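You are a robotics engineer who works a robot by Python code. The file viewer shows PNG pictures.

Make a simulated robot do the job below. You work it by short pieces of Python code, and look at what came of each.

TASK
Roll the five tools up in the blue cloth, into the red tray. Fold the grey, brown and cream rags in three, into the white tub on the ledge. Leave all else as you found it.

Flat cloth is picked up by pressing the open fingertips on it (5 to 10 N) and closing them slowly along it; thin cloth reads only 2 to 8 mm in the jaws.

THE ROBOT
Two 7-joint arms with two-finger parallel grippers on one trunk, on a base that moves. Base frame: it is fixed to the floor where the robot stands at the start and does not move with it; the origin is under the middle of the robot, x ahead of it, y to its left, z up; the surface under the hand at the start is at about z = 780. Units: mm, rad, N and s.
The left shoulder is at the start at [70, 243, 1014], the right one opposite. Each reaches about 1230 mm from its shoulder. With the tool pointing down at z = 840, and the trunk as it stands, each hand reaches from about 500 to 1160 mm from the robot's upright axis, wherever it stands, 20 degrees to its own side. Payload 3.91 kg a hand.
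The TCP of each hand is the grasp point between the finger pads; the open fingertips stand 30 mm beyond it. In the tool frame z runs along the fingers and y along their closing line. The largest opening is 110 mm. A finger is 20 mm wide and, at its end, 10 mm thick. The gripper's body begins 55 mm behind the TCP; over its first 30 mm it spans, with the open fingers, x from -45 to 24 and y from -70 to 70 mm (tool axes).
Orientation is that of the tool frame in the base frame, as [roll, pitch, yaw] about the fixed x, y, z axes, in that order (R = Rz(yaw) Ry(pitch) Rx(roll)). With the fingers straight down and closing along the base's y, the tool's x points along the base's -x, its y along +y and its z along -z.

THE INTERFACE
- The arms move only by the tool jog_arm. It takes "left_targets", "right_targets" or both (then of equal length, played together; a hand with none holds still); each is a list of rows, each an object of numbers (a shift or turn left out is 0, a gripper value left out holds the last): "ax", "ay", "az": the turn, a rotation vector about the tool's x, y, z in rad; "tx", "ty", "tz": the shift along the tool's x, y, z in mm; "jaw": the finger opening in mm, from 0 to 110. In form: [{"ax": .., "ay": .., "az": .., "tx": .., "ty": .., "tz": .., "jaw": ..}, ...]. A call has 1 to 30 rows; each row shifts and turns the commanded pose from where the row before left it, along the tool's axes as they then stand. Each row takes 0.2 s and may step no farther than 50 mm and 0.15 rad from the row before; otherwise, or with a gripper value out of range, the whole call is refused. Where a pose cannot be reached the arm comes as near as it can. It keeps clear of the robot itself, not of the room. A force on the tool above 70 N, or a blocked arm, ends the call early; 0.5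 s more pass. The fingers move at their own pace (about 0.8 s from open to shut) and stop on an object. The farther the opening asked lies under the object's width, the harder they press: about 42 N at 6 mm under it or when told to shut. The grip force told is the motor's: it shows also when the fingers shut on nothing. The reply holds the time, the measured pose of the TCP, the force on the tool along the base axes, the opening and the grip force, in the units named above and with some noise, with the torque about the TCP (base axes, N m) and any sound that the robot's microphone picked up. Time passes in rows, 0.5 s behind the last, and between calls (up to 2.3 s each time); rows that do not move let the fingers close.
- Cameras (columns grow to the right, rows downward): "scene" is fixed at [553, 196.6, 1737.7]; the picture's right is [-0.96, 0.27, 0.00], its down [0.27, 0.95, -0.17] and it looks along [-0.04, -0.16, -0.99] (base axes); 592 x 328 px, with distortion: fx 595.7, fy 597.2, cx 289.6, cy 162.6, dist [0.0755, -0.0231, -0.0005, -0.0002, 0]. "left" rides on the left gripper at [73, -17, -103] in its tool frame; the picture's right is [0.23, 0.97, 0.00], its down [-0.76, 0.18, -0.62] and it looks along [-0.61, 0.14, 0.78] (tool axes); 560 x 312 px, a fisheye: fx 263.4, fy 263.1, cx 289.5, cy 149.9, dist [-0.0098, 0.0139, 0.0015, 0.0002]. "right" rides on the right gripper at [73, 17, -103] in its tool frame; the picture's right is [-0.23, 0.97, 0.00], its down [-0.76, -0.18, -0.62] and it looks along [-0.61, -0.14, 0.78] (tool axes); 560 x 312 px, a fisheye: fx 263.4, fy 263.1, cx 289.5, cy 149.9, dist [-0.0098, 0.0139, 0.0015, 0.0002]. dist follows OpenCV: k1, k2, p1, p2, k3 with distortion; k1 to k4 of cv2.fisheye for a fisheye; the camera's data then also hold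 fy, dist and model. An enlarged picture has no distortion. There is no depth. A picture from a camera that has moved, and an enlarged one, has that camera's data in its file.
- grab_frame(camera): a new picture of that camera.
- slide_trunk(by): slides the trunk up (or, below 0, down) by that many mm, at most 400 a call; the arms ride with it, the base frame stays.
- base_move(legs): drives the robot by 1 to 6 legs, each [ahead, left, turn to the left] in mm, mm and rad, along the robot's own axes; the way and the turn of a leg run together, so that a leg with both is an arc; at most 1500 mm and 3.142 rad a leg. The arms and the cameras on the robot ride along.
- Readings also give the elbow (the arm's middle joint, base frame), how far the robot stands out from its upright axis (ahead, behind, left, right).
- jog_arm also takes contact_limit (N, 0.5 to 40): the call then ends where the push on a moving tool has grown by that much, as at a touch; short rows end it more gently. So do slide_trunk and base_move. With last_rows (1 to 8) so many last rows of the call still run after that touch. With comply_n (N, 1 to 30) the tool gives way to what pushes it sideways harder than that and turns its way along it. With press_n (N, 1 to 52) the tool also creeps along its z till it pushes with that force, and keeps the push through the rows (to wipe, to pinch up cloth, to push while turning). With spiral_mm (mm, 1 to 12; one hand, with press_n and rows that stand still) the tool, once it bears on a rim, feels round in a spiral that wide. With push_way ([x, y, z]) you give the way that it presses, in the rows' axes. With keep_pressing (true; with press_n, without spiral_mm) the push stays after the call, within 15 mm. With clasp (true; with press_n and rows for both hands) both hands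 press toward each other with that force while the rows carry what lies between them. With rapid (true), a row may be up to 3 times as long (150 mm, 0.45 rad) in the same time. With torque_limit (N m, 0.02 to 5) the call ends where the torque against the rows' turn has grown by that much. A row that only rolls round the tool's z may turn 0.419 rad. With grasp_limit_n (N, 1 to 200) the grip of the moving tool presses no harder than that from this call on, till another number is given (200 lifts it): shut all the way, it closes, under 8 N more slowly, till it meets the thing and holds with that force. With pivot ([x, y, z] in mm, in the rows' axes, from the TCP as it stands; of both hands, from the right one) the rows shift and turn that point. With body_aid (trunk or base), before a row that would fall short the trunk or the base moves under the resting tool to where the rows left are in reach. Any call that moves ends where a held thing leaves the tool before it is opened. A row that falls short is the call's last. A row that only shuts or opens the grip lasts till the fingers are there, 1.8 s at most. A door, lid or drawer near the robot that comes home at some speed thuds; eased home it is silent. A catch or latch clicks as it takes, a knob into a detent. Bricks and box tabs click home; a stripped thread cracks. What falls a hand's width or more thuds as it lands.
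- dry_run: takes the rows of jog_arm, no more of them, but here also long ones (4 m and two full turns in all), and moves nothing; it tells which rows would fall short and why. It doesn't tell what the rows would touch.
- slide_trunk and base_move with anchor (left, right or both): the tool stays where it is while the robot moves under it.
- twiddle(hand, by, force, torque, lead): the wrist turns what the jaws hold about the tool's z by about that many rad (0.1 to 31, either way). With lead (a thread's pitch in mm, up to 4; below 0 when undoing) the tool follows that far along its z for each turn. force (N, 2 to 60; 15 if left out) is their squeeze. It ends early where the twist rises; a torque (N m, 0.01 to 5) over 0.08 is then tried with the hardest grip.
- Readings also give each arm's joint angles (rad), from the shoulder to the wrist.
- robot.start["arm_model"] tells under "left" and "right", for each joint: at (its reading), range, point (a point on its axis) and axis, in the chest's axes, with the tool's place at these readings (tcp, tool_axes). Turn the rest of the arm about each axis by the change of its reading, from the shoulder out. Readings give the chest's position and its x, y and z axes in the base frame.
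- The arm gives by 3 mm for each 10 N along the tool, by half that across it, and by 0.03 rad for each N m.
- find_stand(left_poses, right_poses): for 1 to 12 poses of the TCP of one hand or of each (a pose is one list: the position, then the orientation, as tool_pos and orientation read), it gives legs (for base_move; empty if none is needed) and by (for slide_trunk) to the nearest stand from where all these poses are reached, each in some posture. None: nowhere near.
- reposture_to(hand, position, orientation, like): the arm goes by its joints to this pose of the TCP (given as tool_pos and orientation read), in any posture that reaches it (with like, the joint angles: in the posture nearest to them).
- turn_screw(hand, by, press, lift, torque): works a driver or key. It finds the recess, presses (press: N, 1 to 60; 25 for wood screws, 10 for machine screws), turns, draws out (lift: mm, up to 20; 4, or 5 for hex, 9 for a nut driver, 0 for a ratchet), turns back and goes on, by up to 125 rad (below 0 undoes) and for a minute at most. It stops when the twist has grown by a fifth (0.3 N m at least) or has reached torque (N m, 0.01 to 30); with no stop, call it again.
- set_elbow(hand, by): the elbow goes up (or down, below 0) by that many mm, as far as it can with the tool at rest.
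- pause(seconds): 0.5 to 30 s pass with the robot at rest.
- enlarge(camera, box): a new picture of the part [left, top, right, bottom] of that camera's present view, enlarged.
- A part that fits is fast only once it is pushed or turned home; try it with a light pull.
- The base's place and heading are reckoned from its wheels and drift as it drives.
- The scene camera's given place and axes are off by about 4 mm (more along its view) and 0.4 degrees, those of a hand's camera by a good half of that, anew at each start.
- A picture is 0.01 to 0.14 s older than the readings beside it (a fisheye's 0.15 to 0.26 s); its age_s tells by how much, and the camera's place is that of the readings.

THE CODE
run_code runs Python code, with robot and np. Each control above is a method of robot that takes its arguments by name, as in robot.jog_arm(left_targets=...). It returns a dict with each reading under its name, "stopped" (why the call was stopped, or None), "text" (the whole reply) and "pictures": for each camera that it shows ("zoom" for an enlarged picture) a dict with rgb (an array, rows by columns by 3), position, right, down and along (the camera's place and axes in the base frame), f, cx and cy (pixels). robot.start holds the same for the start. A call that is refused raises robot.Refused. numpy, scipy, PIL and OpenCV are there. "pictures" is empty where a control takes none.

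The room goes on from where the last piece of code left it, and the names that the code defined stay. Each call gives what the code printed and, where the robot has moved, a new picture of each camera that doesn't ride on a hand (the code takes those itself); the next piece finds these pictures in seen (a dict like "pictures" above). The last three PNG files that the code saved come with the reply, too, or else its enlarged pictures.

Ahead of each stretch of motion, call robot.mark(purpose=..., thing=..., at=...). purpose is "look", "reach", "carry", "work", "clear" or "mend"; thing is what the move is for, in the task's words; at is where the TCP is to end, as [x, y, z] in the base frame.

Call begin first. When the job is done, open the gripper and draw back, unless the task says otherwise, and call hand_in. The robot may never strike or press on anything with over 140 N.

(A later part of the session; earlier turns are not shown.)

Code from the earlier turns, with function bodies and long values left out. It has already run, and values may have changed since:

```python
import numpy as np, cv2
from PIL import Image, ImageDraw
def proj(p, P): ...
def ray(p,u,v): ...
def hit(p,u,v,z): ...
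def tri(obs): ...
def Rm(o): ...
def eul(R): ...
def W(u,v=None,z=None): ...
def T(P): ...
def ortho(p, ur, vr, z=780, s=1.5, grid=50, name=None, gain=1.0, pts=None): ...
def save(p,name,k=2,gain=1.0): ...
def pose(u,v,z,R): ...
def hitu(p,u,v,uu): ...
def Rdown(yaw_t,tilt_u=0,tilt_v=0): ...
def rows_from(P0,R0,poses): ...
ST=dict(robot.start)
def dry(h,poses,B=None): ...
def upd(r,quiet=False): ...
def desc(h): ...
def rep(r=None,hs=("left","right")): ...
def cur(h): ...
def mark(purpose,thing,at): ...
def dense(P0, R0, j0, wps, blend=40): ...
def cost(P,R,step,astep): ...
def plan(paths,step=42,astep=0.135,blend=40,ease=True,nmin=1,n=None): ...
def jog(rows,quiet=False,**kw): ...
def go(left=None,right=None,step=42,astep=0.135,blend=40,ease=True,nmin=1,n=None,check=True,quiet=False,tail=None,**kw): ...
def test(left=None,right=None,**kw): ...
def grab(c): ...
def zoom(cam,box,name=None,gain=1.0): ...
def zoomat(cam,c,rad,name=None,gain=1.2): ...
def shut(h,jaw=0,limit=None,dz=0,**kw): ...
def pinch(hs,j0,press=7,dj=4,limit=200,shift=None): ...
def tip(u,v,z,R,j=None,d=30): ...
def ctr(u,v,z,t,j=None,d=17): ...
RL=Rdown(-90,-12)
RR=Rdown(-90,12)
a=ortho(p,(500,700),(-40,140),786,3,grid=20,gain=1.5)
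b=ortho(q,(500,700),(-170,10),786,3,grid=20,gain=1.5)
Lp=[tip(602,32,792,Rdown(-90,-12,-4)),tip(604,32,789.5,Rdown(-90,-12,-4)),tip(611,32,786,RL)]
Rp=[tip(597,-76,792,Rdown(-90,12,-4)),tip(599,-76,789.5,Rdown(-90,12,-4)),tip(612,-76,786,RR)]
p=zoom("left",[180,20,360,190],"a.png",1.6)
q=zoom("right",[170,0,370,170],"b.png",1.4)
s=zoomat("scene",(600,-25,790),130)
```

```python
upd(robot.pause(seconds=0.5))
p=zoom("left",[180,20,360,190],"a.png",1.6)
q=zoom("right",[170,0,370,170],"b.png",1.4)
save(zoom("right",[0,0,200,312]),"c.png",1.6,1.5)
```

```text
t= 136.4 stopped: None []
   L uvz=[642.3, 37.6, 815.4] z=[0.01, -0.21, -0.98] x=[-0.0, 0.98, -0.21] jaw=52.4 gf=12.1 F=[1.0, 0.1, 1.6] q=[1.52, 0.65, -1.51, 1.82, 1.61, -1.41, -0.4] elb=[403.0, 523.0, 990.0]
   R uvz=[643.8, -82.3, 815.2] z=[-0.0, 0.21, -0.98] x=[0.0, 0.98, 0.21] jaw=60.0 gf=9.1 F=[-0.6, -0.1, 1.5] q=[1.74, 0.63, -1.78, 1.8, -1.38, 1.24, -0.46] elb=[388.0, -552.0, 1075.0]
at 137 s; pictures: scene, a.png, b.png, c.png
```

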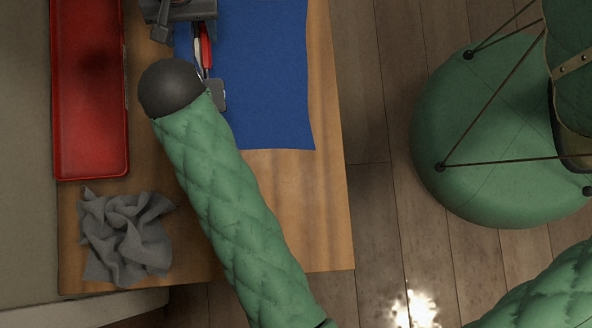

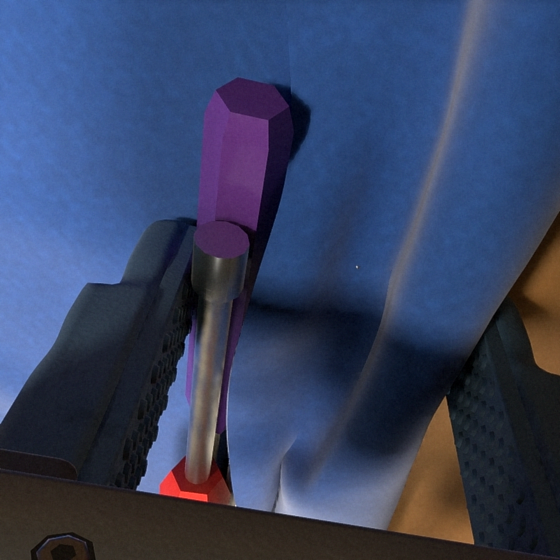

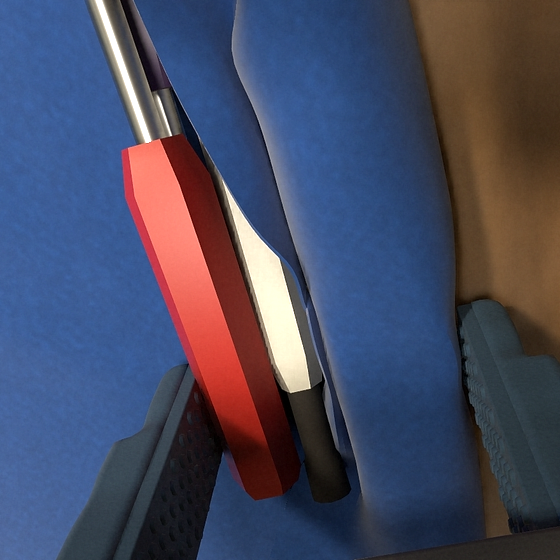

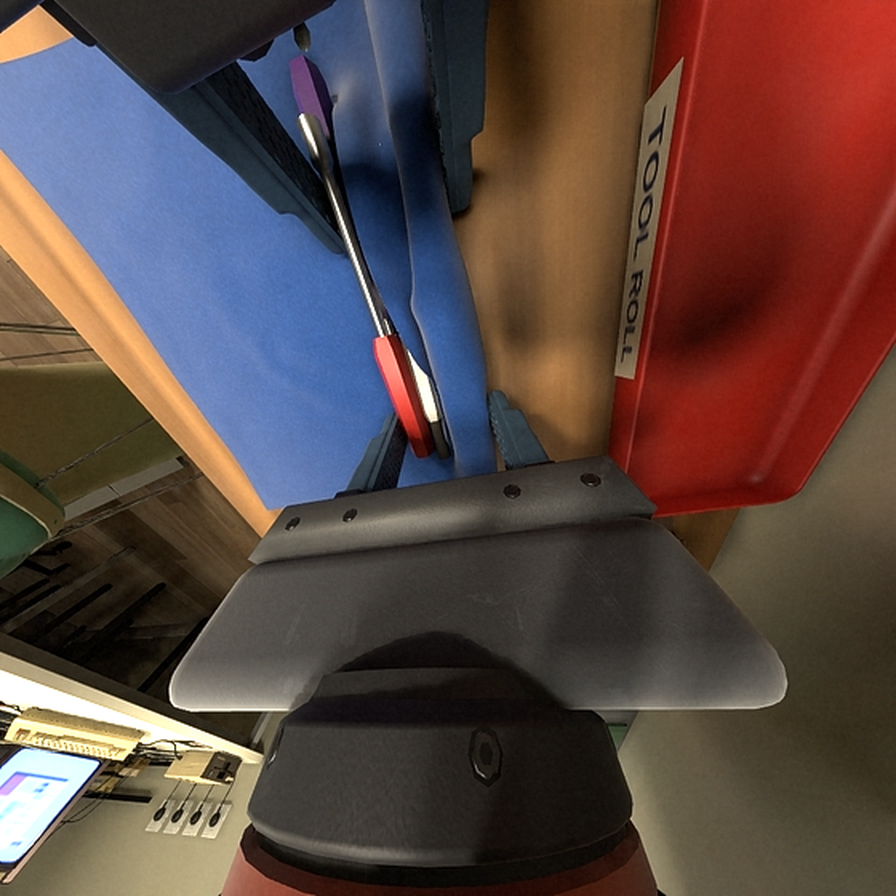

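```python
mark("clear","tools",(630,32,855))
jog({"left":[dict(jaw=66)],"right":[dict(jaw=72)]},quiet=True,grasp_limit_n=200)
mark("reach","blue cloth",(475,66,812))
Lp=[tip(642,36,826,RL,66),tip(480,64,822,Rdown(-90),28),tip(475,66,790,Rdown(-90),28)]
Rp=[tip(643,-80,826,RR,72),tip(476,-94,822,Rdown(-90),28),tip(470,-94,790,Rdown(-90),28)]
go(left=Lp,right=Rp,blend=18,step=25)
p=zoomat("left",(470,62,790),130); q=zoomat("right",(470,-96,790),130)
a=ortho(p,(400,560),(-20,140),781,3,grid=20,gain=1.4); b=ortho(q,(400,560),(-180,-20),781,3,grid=20,gain=1.4)
Image.fromarray(np.hstack([a,b])).save("b.png")
s=zoomat("scene",(620,-25,790),120); ortho(s,(520,720),(-160,130),790,3,grid=20,name="c.png",gain=1.6);
```

```text
t= 141.0 stopped: None ["left joints allow a turn about the tool's z of: [2.793, -3.142]", "right joints allow a turn about the tool's z of: [3.142, -2.793]"]
   L uvz=[475.0, 66.1, 820.7] z=[0.0, -0.0, -1.0] x=[0.0, 1.0, -0.0] jaw=28.4 gf=0.1 F=[0.2, -0.1, 0.2] q=[1.58, 0.74, -1.58, 2.19, 1.57, -1.56, -0.1] elb=[377.0, 560.0, 1020.0]
   R uvz=[469.8, -94.4, 819.9] z=[0.0, 0.0, -1.0] x=[-0.0, 1.0, 0.0] jaw=28.0 gf=0.1 F=[0.2, 0.7, 0.2] q=[1.83, 0.68, -1.86, 2.19, -1.48, 1.35, -0.12] elb=[365.0, -575.0, 1119.0]
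at 141 s; pictures: scene, b.png, c.png
```

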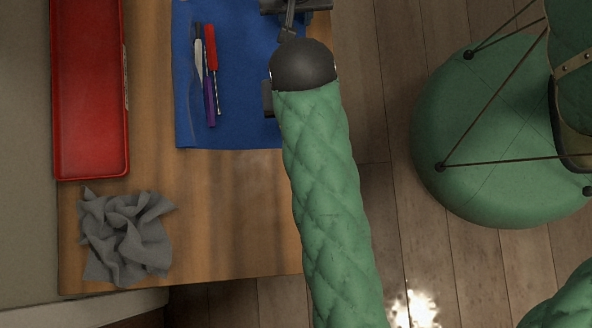

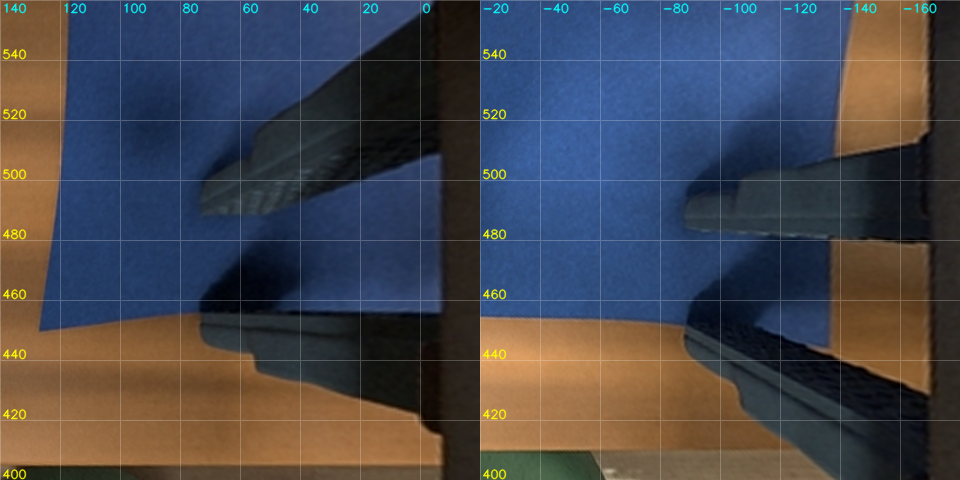

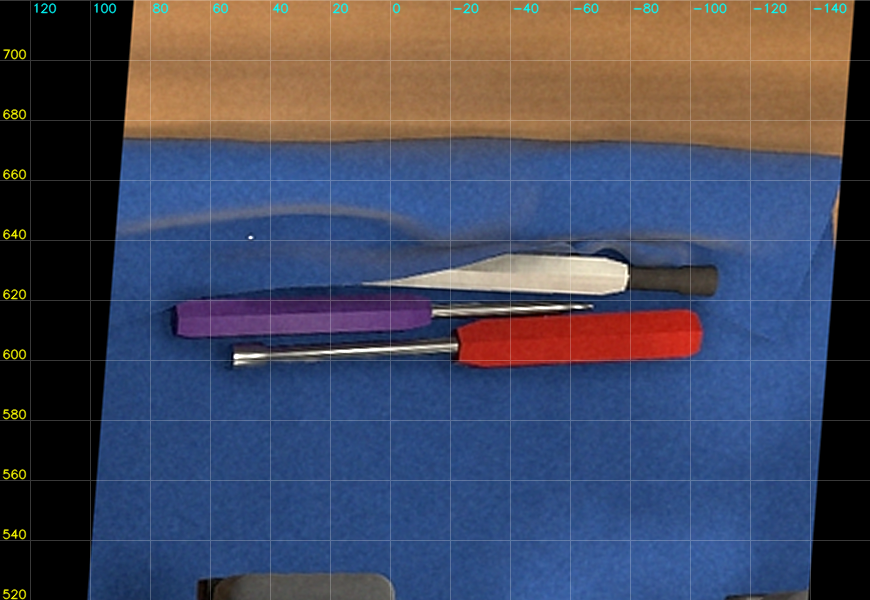

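```python
go(left=[tip(476,66,782.5,Rdown(-90))],right=[tip(471,-94,782.5,Rdown(-90))],step=8,quiet=True)
def pinch2(spec,j0,press=7,dj=4,limit=200):
    # spec: hand -> +1/-1/0 : the tool slides along its y so that the finger on that side stays put
    js=list(np.arange(j0-dj,11.9,-dj)); rows={}
    for h,s in spec.items():
        rr=[dict(),dict()]; jp=j0
        for j in js: rr.append(dict(jaw=float(j),ty=s*(jp-j)/2)); jp=j
        rr+=[dict(jaw=0,ty=s*(jp-2)/4),dict(jaw=0,ty=s*(jp-2)/4),dict(jaw=0)]
        rows[h]=rr
    return jog(rows,press_n=press,grasp_limit_n=limit)
pinch2({"left":1,"right":1},28)
p=zoom("left",[200,20,380,190],"a.png",1.6)
q=zoom("right",[200,20,380,190],"b.png",1.4)
```

```text
t= 144.0 stopped: None ["left joints allow a turn about the tool's z of: [2.793, -3.142]", "right joints allow a turn about the tool's z of: [3.142, -2.793]"]
   L uvz=[489.6, 66.2, 811.3] z=[-0.01, 0.0, -1.0] x=[0.01, 1.0, 0.0] jaw=1.6 gf=41.7 F=[-2.2, -0.1, 9.1] q=[1.57, 0.73, -1.58, 2.15, 1.56, -1.56, -0.14] elb=[380.0, 556.0, 1013.0]
   R uvz=[483.2, -93.3, 811.6] z=[0.0, -0.0, -1.0] x=[0.0, 1.0, -0.0] jaw=2.2 gf=5.7 F=[-1.3, 0.9, 6.5] q=[1.82, 0.67, -1.86, 2.15, -1.49, 1.35, -0.14] elb=[369.0, -571.0, 1112.0]
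at 144 s; pictures: scene, a.png, b.png
```

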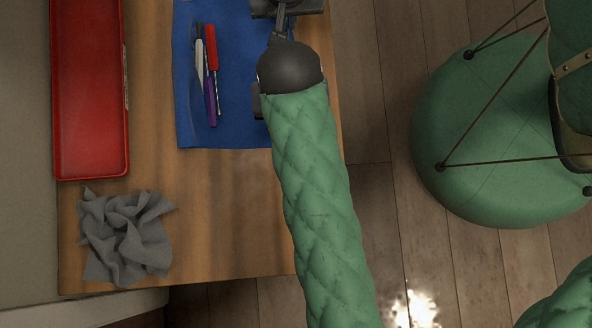

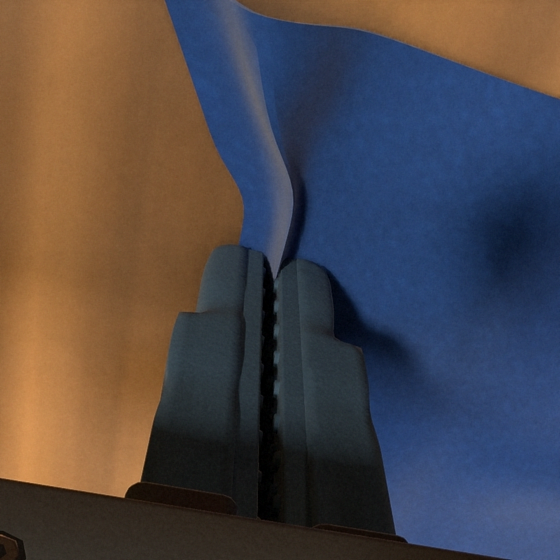

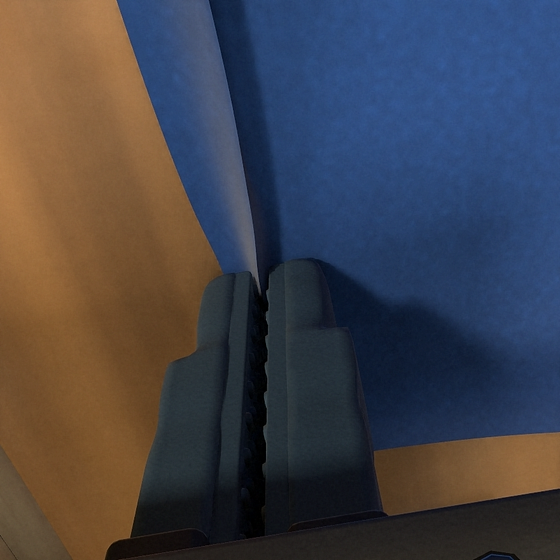

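```python
arc=[(500,822,-8),(560,875,-28),(615,900,-42),(648,902,-45)]
mark("work","blue cloth",tip(715,66,797,Rdown(-90,0,12))[0])
go(left=[tip(u,62,z,Rdown(-90,0,t)) for u,z,t in arc],right=[tip(u-(0 if u<520 else -4)-(6 if u<520 else 0),-98,z+3,Rdown(-90,0,t)) for u,z,t in arc],step=16,astep=0.08,blend=25,tail=[dict(jaw=0)])
save(zoom("left",[0,0,200,312]),"a.png",1.6,1.5)
save(zoom("right",[0,0,200,312]),"b.png",1.6,1.5)
s=zoomat("scene",(620,-25,790),120,"c.png",1.6)
```

```text
t= 147.5 stopped: None ["left joints allow a turn about the tool's z of: [3.316, -4.014]", "right joints allow a turn about the tool's z of: [3.84, -3.316]"]
   L uvz=[626.1, 62.2, 920.6] z=[0.71, -0.0, -0.7] x=[-0.0, 1.0, -0.0] jaw=1.6 gf=42.4 F=[0.1, -0.8, -0.1] q=[1.69, 0.72, -1.61, 2.15, 0.87, -1.47, -0.07] elb=[380.0, 552.0, 1066.0]
   R uvz=[632.5, -98.5, 923.5] z=[0.71, -0.0, -0.71] x=[0.0, 1.0, 0.0] jaw=2.0 gf=5.6 F=[-0.7, 1.4, 0.3] q=[1.93, 0.67, -1.88, 2.12, -2.19, 1.28, 0.01] elb=[355.0, -571.0, 1162.0]
at 148 s; pictures: scene, a.png, b.png, c.png
```

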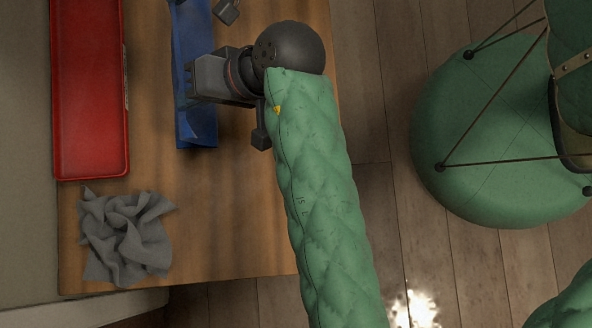

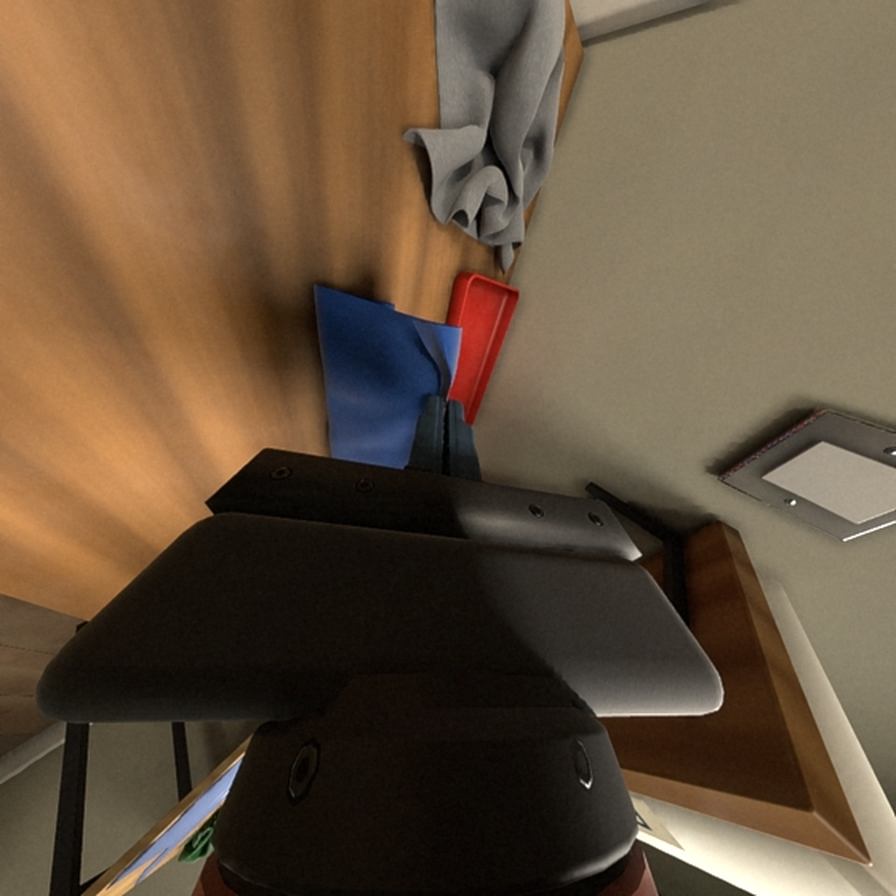

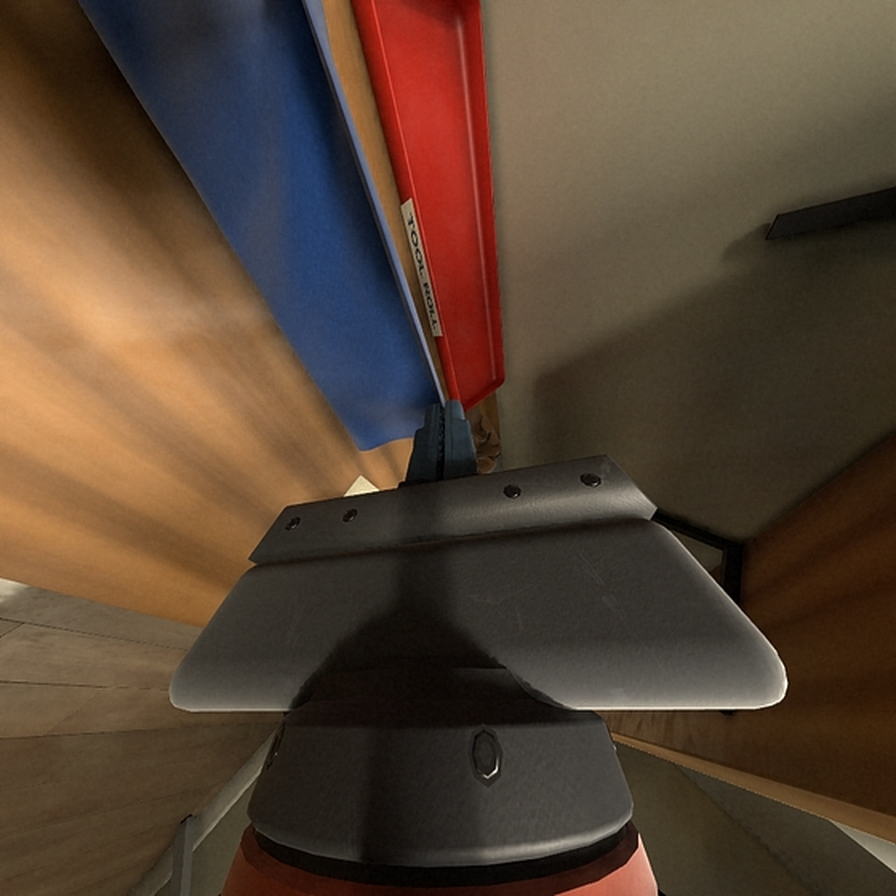

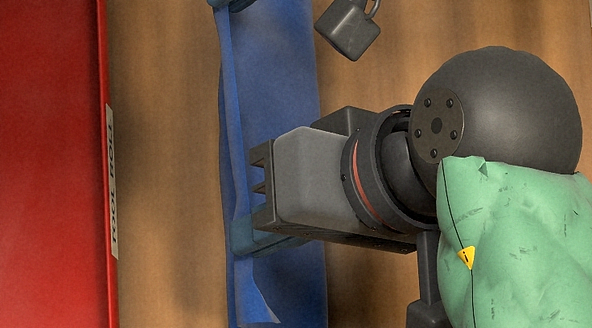

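```python
for uv in [(316,30),(319,100),(326,290),(219,100),(222,180)]: print(uv,T(hit(s,*uv,788)).round())
S=grab("scene")
for uv in [(217,147),(176,148),(168,5)]: print(uv,T(hit(S,*uv,786)).round())
s2=zoom("scene",[150,100,250,170],"a.png",1.8)
p=zoom("left",[170,50,300,160],"b.png",1.8)
```

```text
(316, 30) [ 601. -123.  788.]
(319, 100) [602. -71. 788.]
(326, 290) [605.  68. 788.]
(219, 100) [673. -76. 788.]
(222, 180) [673. -17. 788.]
(217, 147) [608. 105. 786.]
(176, 148) [674. 102. 786.]
(168, 5) [ 675. -143.  786.]
at 148 s; pictures: a.png, b.png
```

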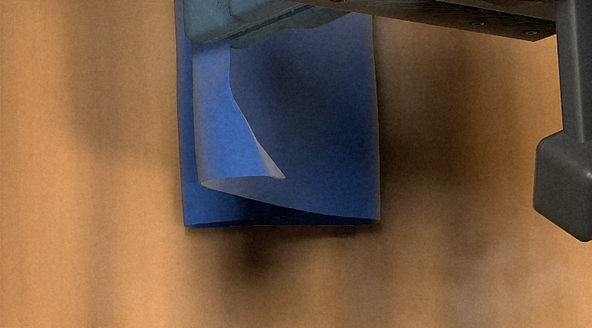

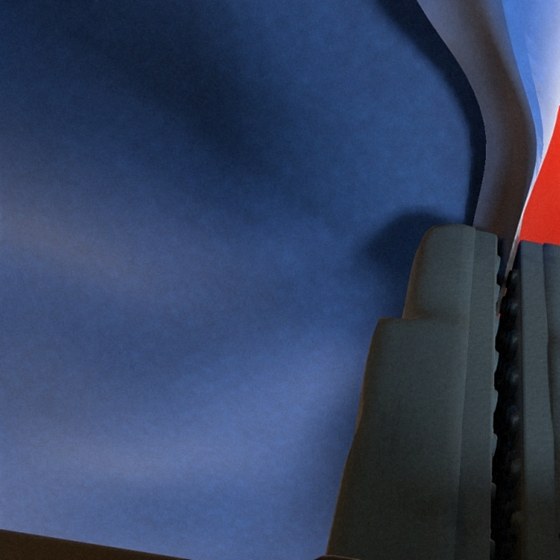

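```python
arc=[(664,924,-45)]
go(left=[tip(u,62,z,Rdown(-90,0,t)) for u,z,t in arc],right=[tip(u+4,-98,z+4,Rdown(-90,0,t)) for u,z,t in arc],step=7,astep=0.08,blend=25)
s=zoomat("scene",(620,-25,790),120,"c.png",1.6)
ortho(s,(520,720),(-160,130),790,3,grid=20,name="b.png",gain=1.6);
s2=zoom("scene",[150,100,250,170],"a.png",1.8)
```

```text
t= 149.5 stopped: None ["left joints allow a turn about the tool's z of: [3.316, -3.84]", "right joints allow a turn about the tool's z of: [3.84, -3.316]"]
   L uvz=[642.9, 62.0, 945.1] z=[0.71, -0.0, -0.71] x=[-0.0, 1.0, -0.0] jaw=1.6 gf=41.7 F=[-0.2, -0.0, -0.4] q=[1.71, 0.71, -1.59, 2.11, 0.92, -1.46, -0.12] elb=[382.0, 549.0, 1076.0]
   R uvz=[646.0, -97.6, 948.9] z=[0.71, -0.0, -0.71] x=[0.0, 1.0, 0.0] jaw=2.0 gf=5.9 F=[-0.2, 0.9, 0.1] q=[1.95, 0.67, -1.86, 2.09, -2.14, 1.28, -0.03] elb=[353.0, -568.0, 1172.0]
at 150 s; pictures: scene, c.png, b.png, a.png
```

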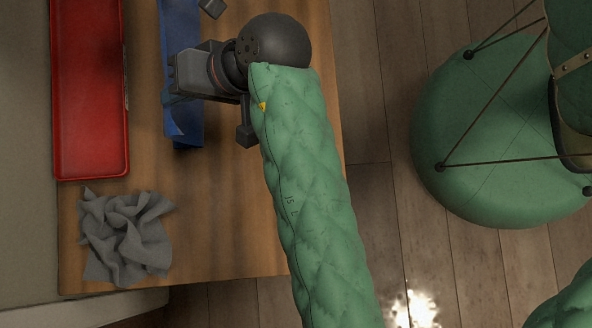

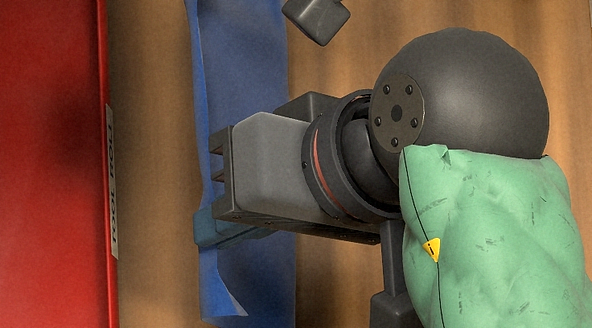

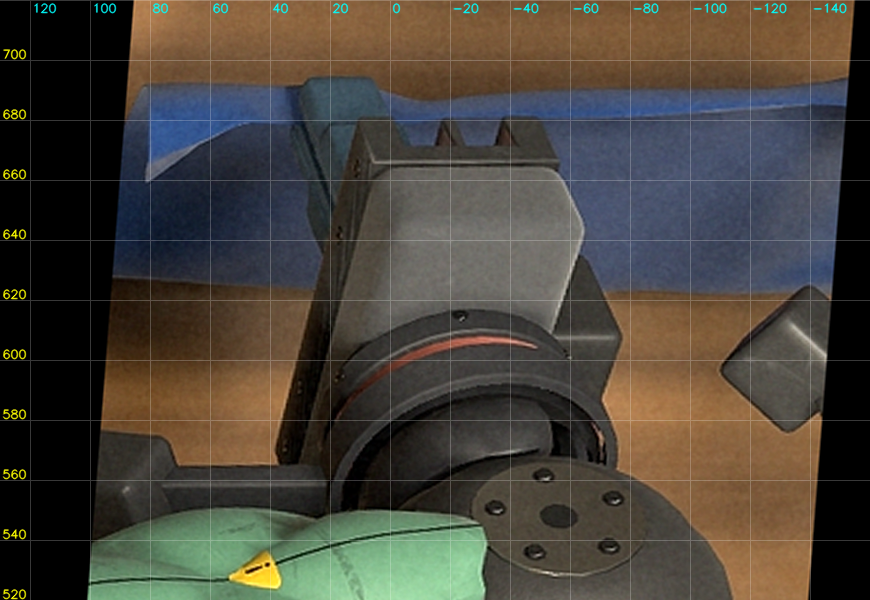

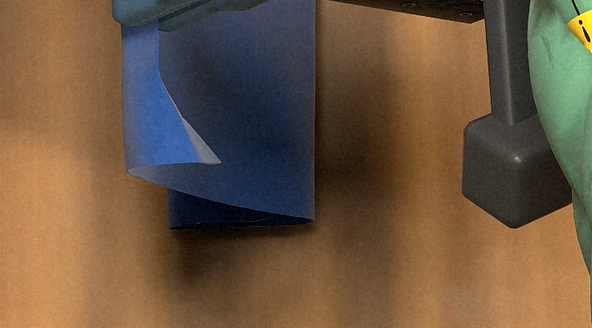

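```python
arc=[(700,912,-45),(735,880,-42),(748,845,-38),(742,815,-32),(732,797,-28)]
go(left=[tip(u,62,z,Rdown(-90,0,t)) for u,z,t in arc],right=[tip(u+2,-98,z+(3 if z>820 else 0),Rdown(-90,0,t)) for u,z,t in arc],step=12,astep=0.08,blend=25)
s=zoomat("scene",(660,-25,790),120,"c.png",1.6)
save(zoom("left",[0,0,200,312]),"a.png",1.6,1.5)
save(zoom("right",[0,0,200,312]),"b.png",1.6,1.5)
```

```text
t= 153.3 stopped: None ["left joints allow a turn about the tool's z of: [2.793, -4.363]", "right joints allow a turn about the tool's z of: [4.014, -2.793]"]
   L uvz=[718.1, 62.5, 823.8] z=[0.47, 0.0, -0.88] x=[0.0, 1.0, 0.0] jaw=1.6 gf=41.7 F=[0.2, -0.6, 0.0] q=[1.6, 0.64, -1.64, 1.84, 1.1, -1.36, -0.3] elb=[408.0, 516.0, 1027.0]
   R uvz=[720.1, -98.0, 823.3] z=[0.46, -0.0, -0.89] x=[0.0, 1.0, -0.0] jaw=2.0 gf=5.8 F=[-0.2, 1.1, 0.4] q=[1.81, 0.58, -1.91, 1.82, -1.92, 1.17, -0.24] elb=[397.0, -530.0, 1115.0]
at 153 s; pictures: scene, c.png, a.png, b.png
```

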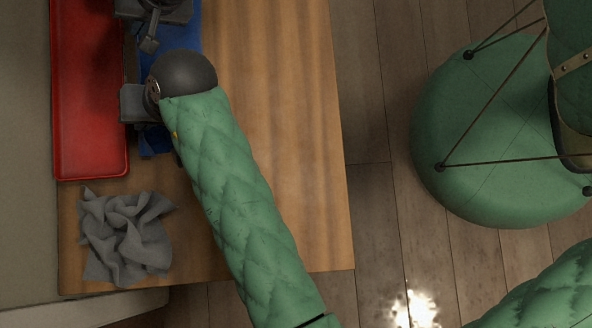

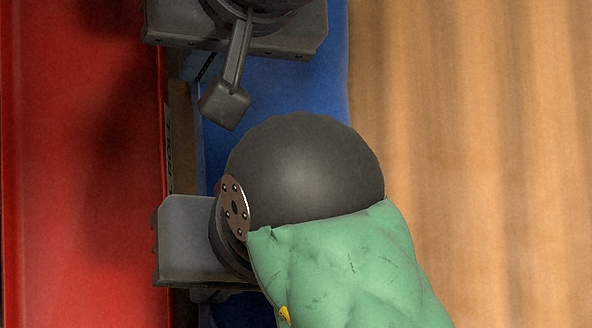

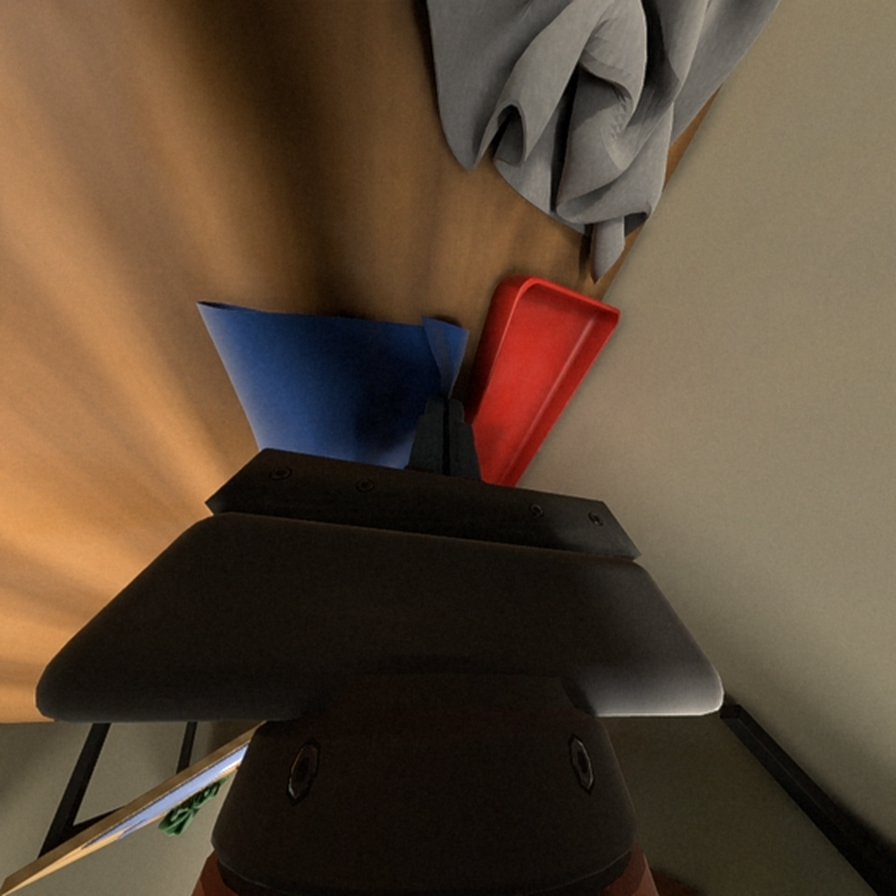

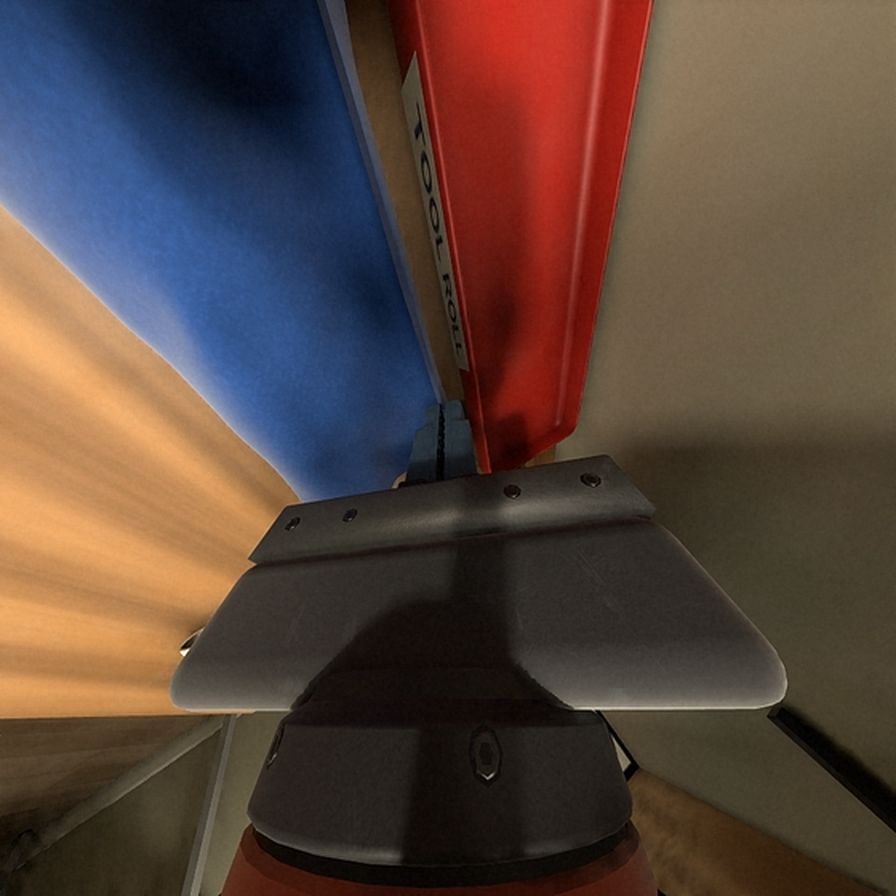

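```python
mark("clear","blue cloth",(705,62,860))
jog({"left":[dict(jaw=14)],"right":[dict(jaw=14)]},quiet=True)
mark("reach","tool roll",(657,32,815))
Lp=[tip(716,60,826,Rdown(-90,0,-24),24),tip(660,36,830,RL,84),tip(659,34,818,RL,84)]
Rp=[tip(718,-96,826,Rdown(-90,0,-24),24),tip(660,-78,830,RR,84),tip(659,-76,818,RR,84)]
go(left=Lp,right=Rp,blend=15,step=14,astep=0.08)
p=zoom("left",[0,0,200,312]); q=zoom("right",[0,0,200,312])
save(p,"a.png",1.6,1.6); save(q,"b.png",1.6,1.5)
a=ortho(p,(580,780),(-40,140),790,3,grid=20,gain=1.7); b=ortho(q,(580,780),(-170,10),790,3,grid=20,gain=1.5)
Image.fromarray(np.hstack([a,b])).save("c.png")
```

```text
t= 157.5 stopped: None ["left joints allow a turn about the tool's z of: [2.443, -3.491]", "right joints allow a turn about the tool's z of: [3.84, -2.443]"]
   L uvz=[658.0, 40.2, 848.2] z=[0.0, -0.21, -0.98] x=[-0.0, 0.98, -0.21] jaw=84.8 gf=0.1 F=[0.1, 0.1, 0.0] q=[1.56, 0.64, -1.5, 1.77, 1.65, -1.44, -0.43] elb=[406.0, 518.0, 1011.0]
   R uvz=[659.2, -82.0, 847.1] z=[-0.0, 0.21, -0.98] x=[0.0, 0.98, 0.21] jaw=85.0 gf=0.1 F=[-0.2, 0.6, 0.2] q=[1.76, 0.62, -1.77, 1.76, -1.35, 1.27, -0.49] elb=[390.0, -547.0, 1093.0]
at 158 s; pictures: scene, a.png, b.png, c.png
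```

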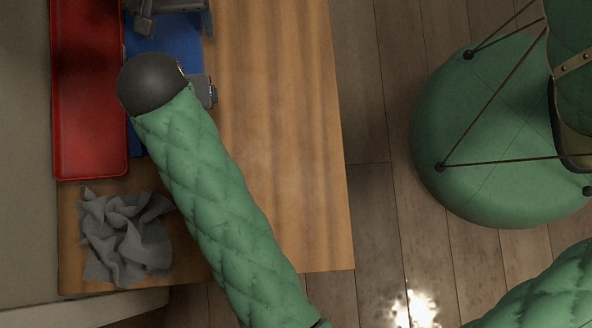

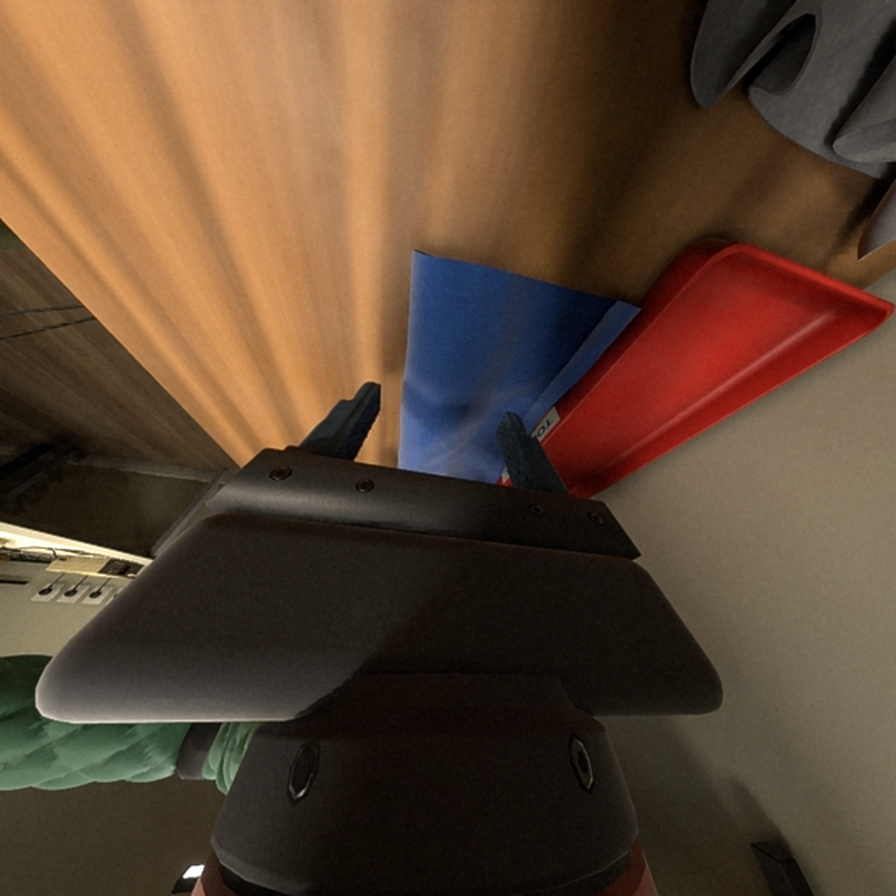

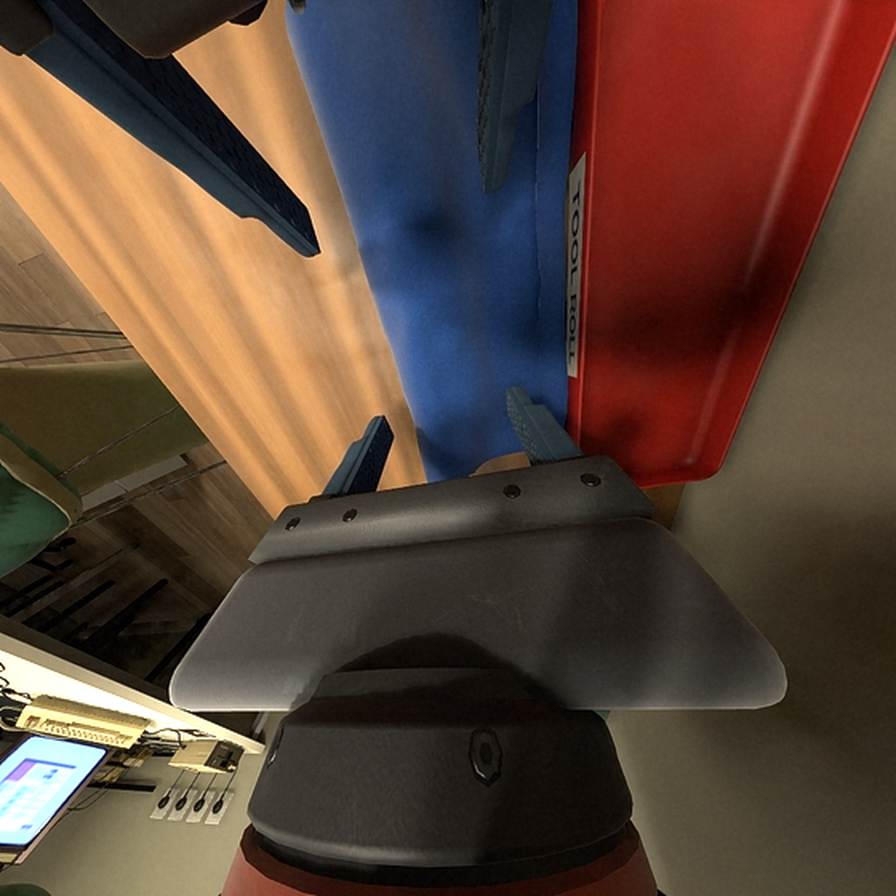

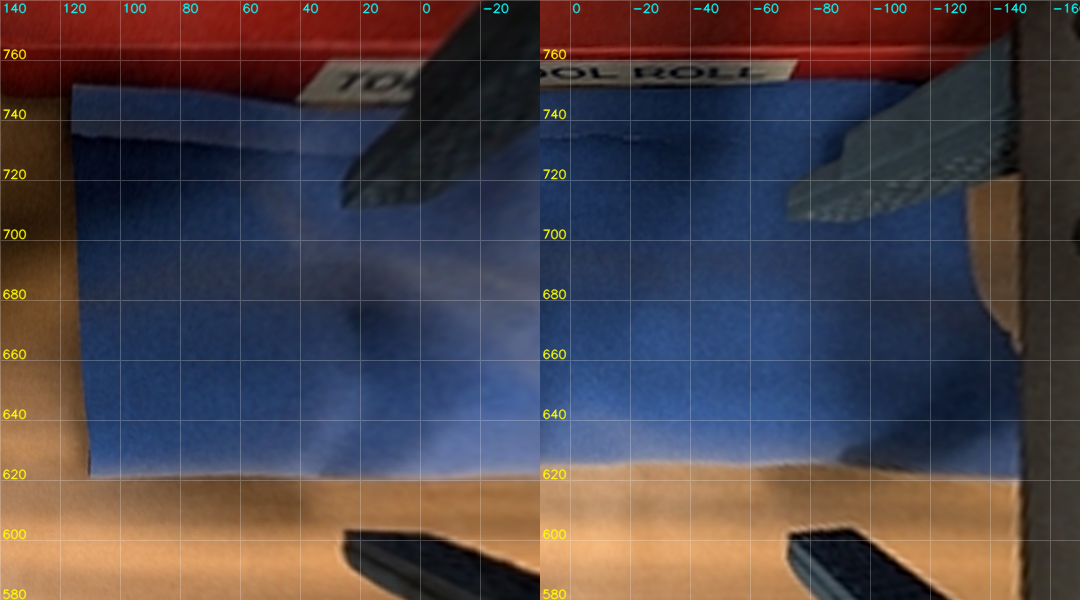

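```python
upd(robot.set_elbow(hand="right",by=-60))
go(left=[tip(657,30,785,RL,84)],right=[tip(657,-72,785,RR,84)],step=7,ease=False,contact_limit=6)
if not ST["stopped"]:
    jog({"left":[dict(jaw=0),dict(jaw=0)],"right":[dict(jaw=0),dict(jaw=0)]},grasp_limit_n=18)
p=zoom("left",[0,0,200,312]); q=zoom("right",[0,0,200,312])
save(p,"a.png",1.6,1.6); save(q,"b.png",1.6,1.5)
```

```text
t= 158.6 stopped: None []
   L uvz=[658.6, 40.1, 848.1] z=[0.0, -0.21, -0.98] x=[-0.0, 0.98, -0.21] jaw=84.8 gf=0.0 F=[0.1, 0.1, 0.0] q=[1.56, 0.64, -1.5, 1.77, 1.65, -1.44, -0.43] elb=[406.0, 518.0, 1013.0]
   R uvz=[659.2, -82.1, 847.0] z=[-0.0, 0.21, -0.98] x=[0.0, 0.98, 0.21] jaw=85.0 gf=0.0 F=[-0.1, 0.5, 0.0] q=[1.62, 0.63, -1.59, 1.76, -1.44, 1.38, -0.47] elb=[393.0, -552.0, 1039.0]
t= 160.4 stopped: None ["left joints allow a turn about the tool's z of: [2.443, -3.491]", "right joints allow a turn about the tool's z of: [3.491, -2.443]"]
   L uvz=[657.7, 36.3, 814.1] z=[-0.0, -0.21, -0.98] x=[0.01, 0.98, -0.21] jaw=84.8 gf=0.2 F=[0.0, 0.0, 0.0] q=[1.52, 0.64, -1.51, 1.77, 1.61, -1.41, -0.44] elb=[408.0, 516.0, 995.0]
   R uvz=[657.1, -78.3, 814.0] z=[0.01, 0.21, -0.98] x=[0.0, 0.98, 0.21] jaw=85.0 gf=0.0 F=[-0.0, 0.6, 0.2] q=[1.58, 0.63, -1.61, 1.76, -1.49, 1.35, -0.46] elb=[394.0, -550.0, 1023.0]
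t= 163.8 stopped: None ["left joints allow a turn about the tool's z of: [2.443, -3.491]", "right joints allow a turn about the tool's z of: [3.491, -2.443]"]
   L uvz=[656.8, 36.4, 814.3] z=[-0.01, -0.21, -0.98] x=[0.0, 0.98, -0.21] jaw=33.6 gf=14.8 F=[-0.3, 1.7, 1.3] q=[1.51, 0.64, -1.51, 1.77, 1.61, -1.41, -0.44] elb=[408.0, 515.0, 994.0]
   R uvz=[657.1, -79.0, 815.1] z=[0.0, 0.2, -0.98] x=[-0.01, 0.98, 0.2] jaw=35.4 gf=16.9 F=[0.3, -0.8, 1.8] q=[1.58, 0.63, -1.6, 1.76, -1.48, 1.35, -0.47] elb=[394.0, -550.0, 1023.0]
at 164 s; pictures: scene, a.png, b.png
```

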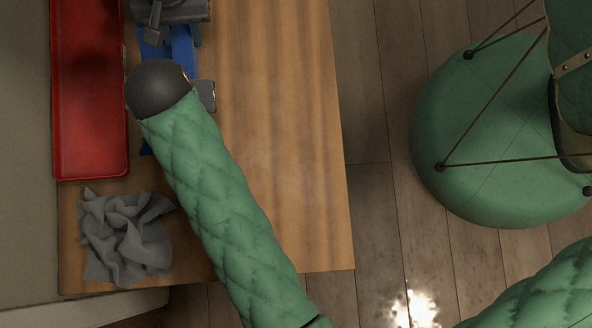

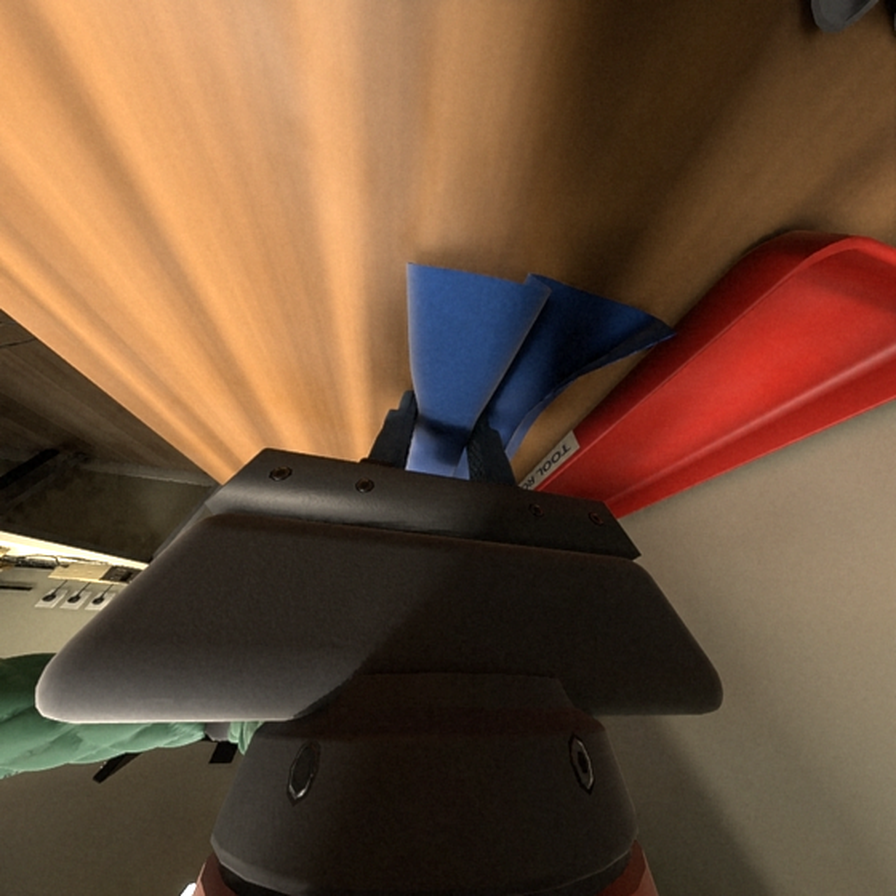

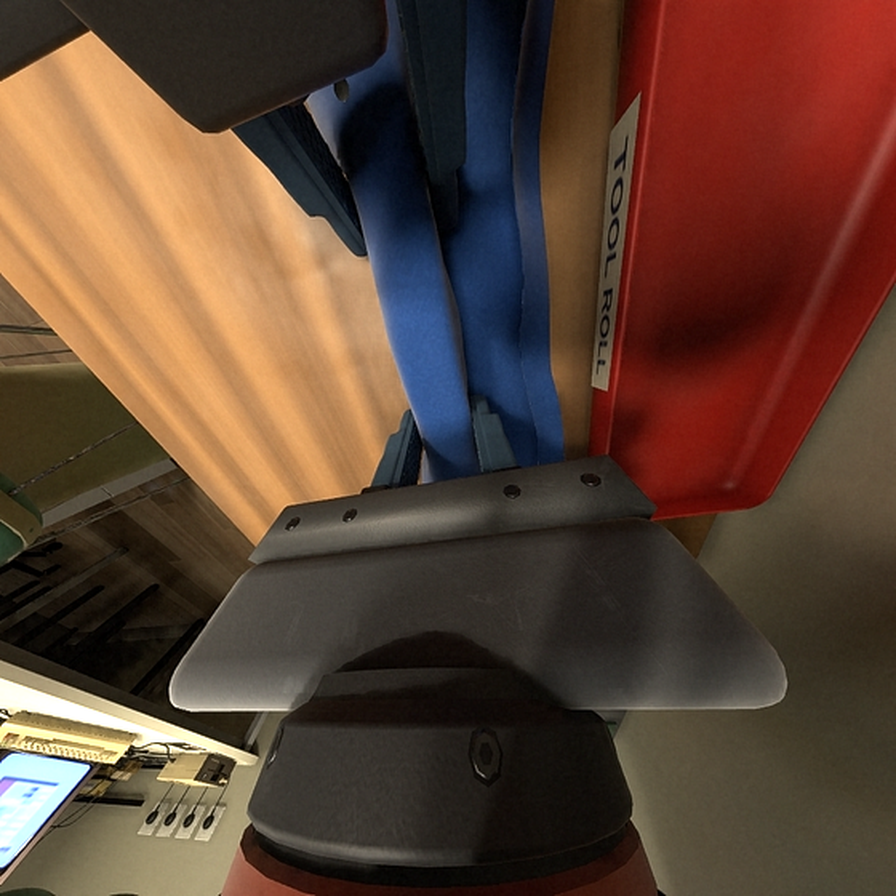

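```python
def RLt(t): return Rdown(-90,-12,t)
def RRt(t): return Rdown(-90,12,t)
def both(arc,**kw):
    return go(left=[tip(u,30,z,RLt(t)) for u,z,t in arc],right=[tip(u,-72.5,z+0.5,RRt(t)) for u,z,t in arc],**kw)
mark("carry","tool roll",tip(812,30,788,RLt(-15))[0])
both([(657,810,0),(664,838,-5)],step=9,astep=0.06,blend=10)
p=zoom("left",[0,0,200,312]); q=zoom("right",[0,0,200,312])
save(p,"a.png",1.6,1.6); save(q,"b.png",1.6,1.5)
s2=zoom("scene",[110,100,230,175],"c.png",1.8)
```

```text
t= 165.7 stopped: None ["left joints allow a turn about the tool's z of: [2.443, -3.316]", "right joints allow a turn about the tool's z of: [3.491, -2.443]"]
   L uvz=[661.5, 36.2, 866.4] z=[0.09, -0.21, -0.97] x=[0.01, 0.98, -0.21] jaw=28.4 gf=14.7 F=[1.8, -0.7, -0.6] q=[1.58, 0.65, -1.5, 1.8, 1.59, -1.41, -0.4] elb=[406.0, 520.0, 1022.0]
   R uvz=[661.1, -78.4, 866.4] z=[0.08, 0.21, -0.97] x=[-0.02, 0.98, 0.21] jaw=35.8 gf=18.4 F=[-2.0, 0.9, -1.1] q=[1.65, 0.64, -1.58, 1.79, -1.5, 1.36, -0.44] elb=[389.0, -555.0, 1049.0]
at 166 s; pictures: scene, a.png, b.png, c.png
```

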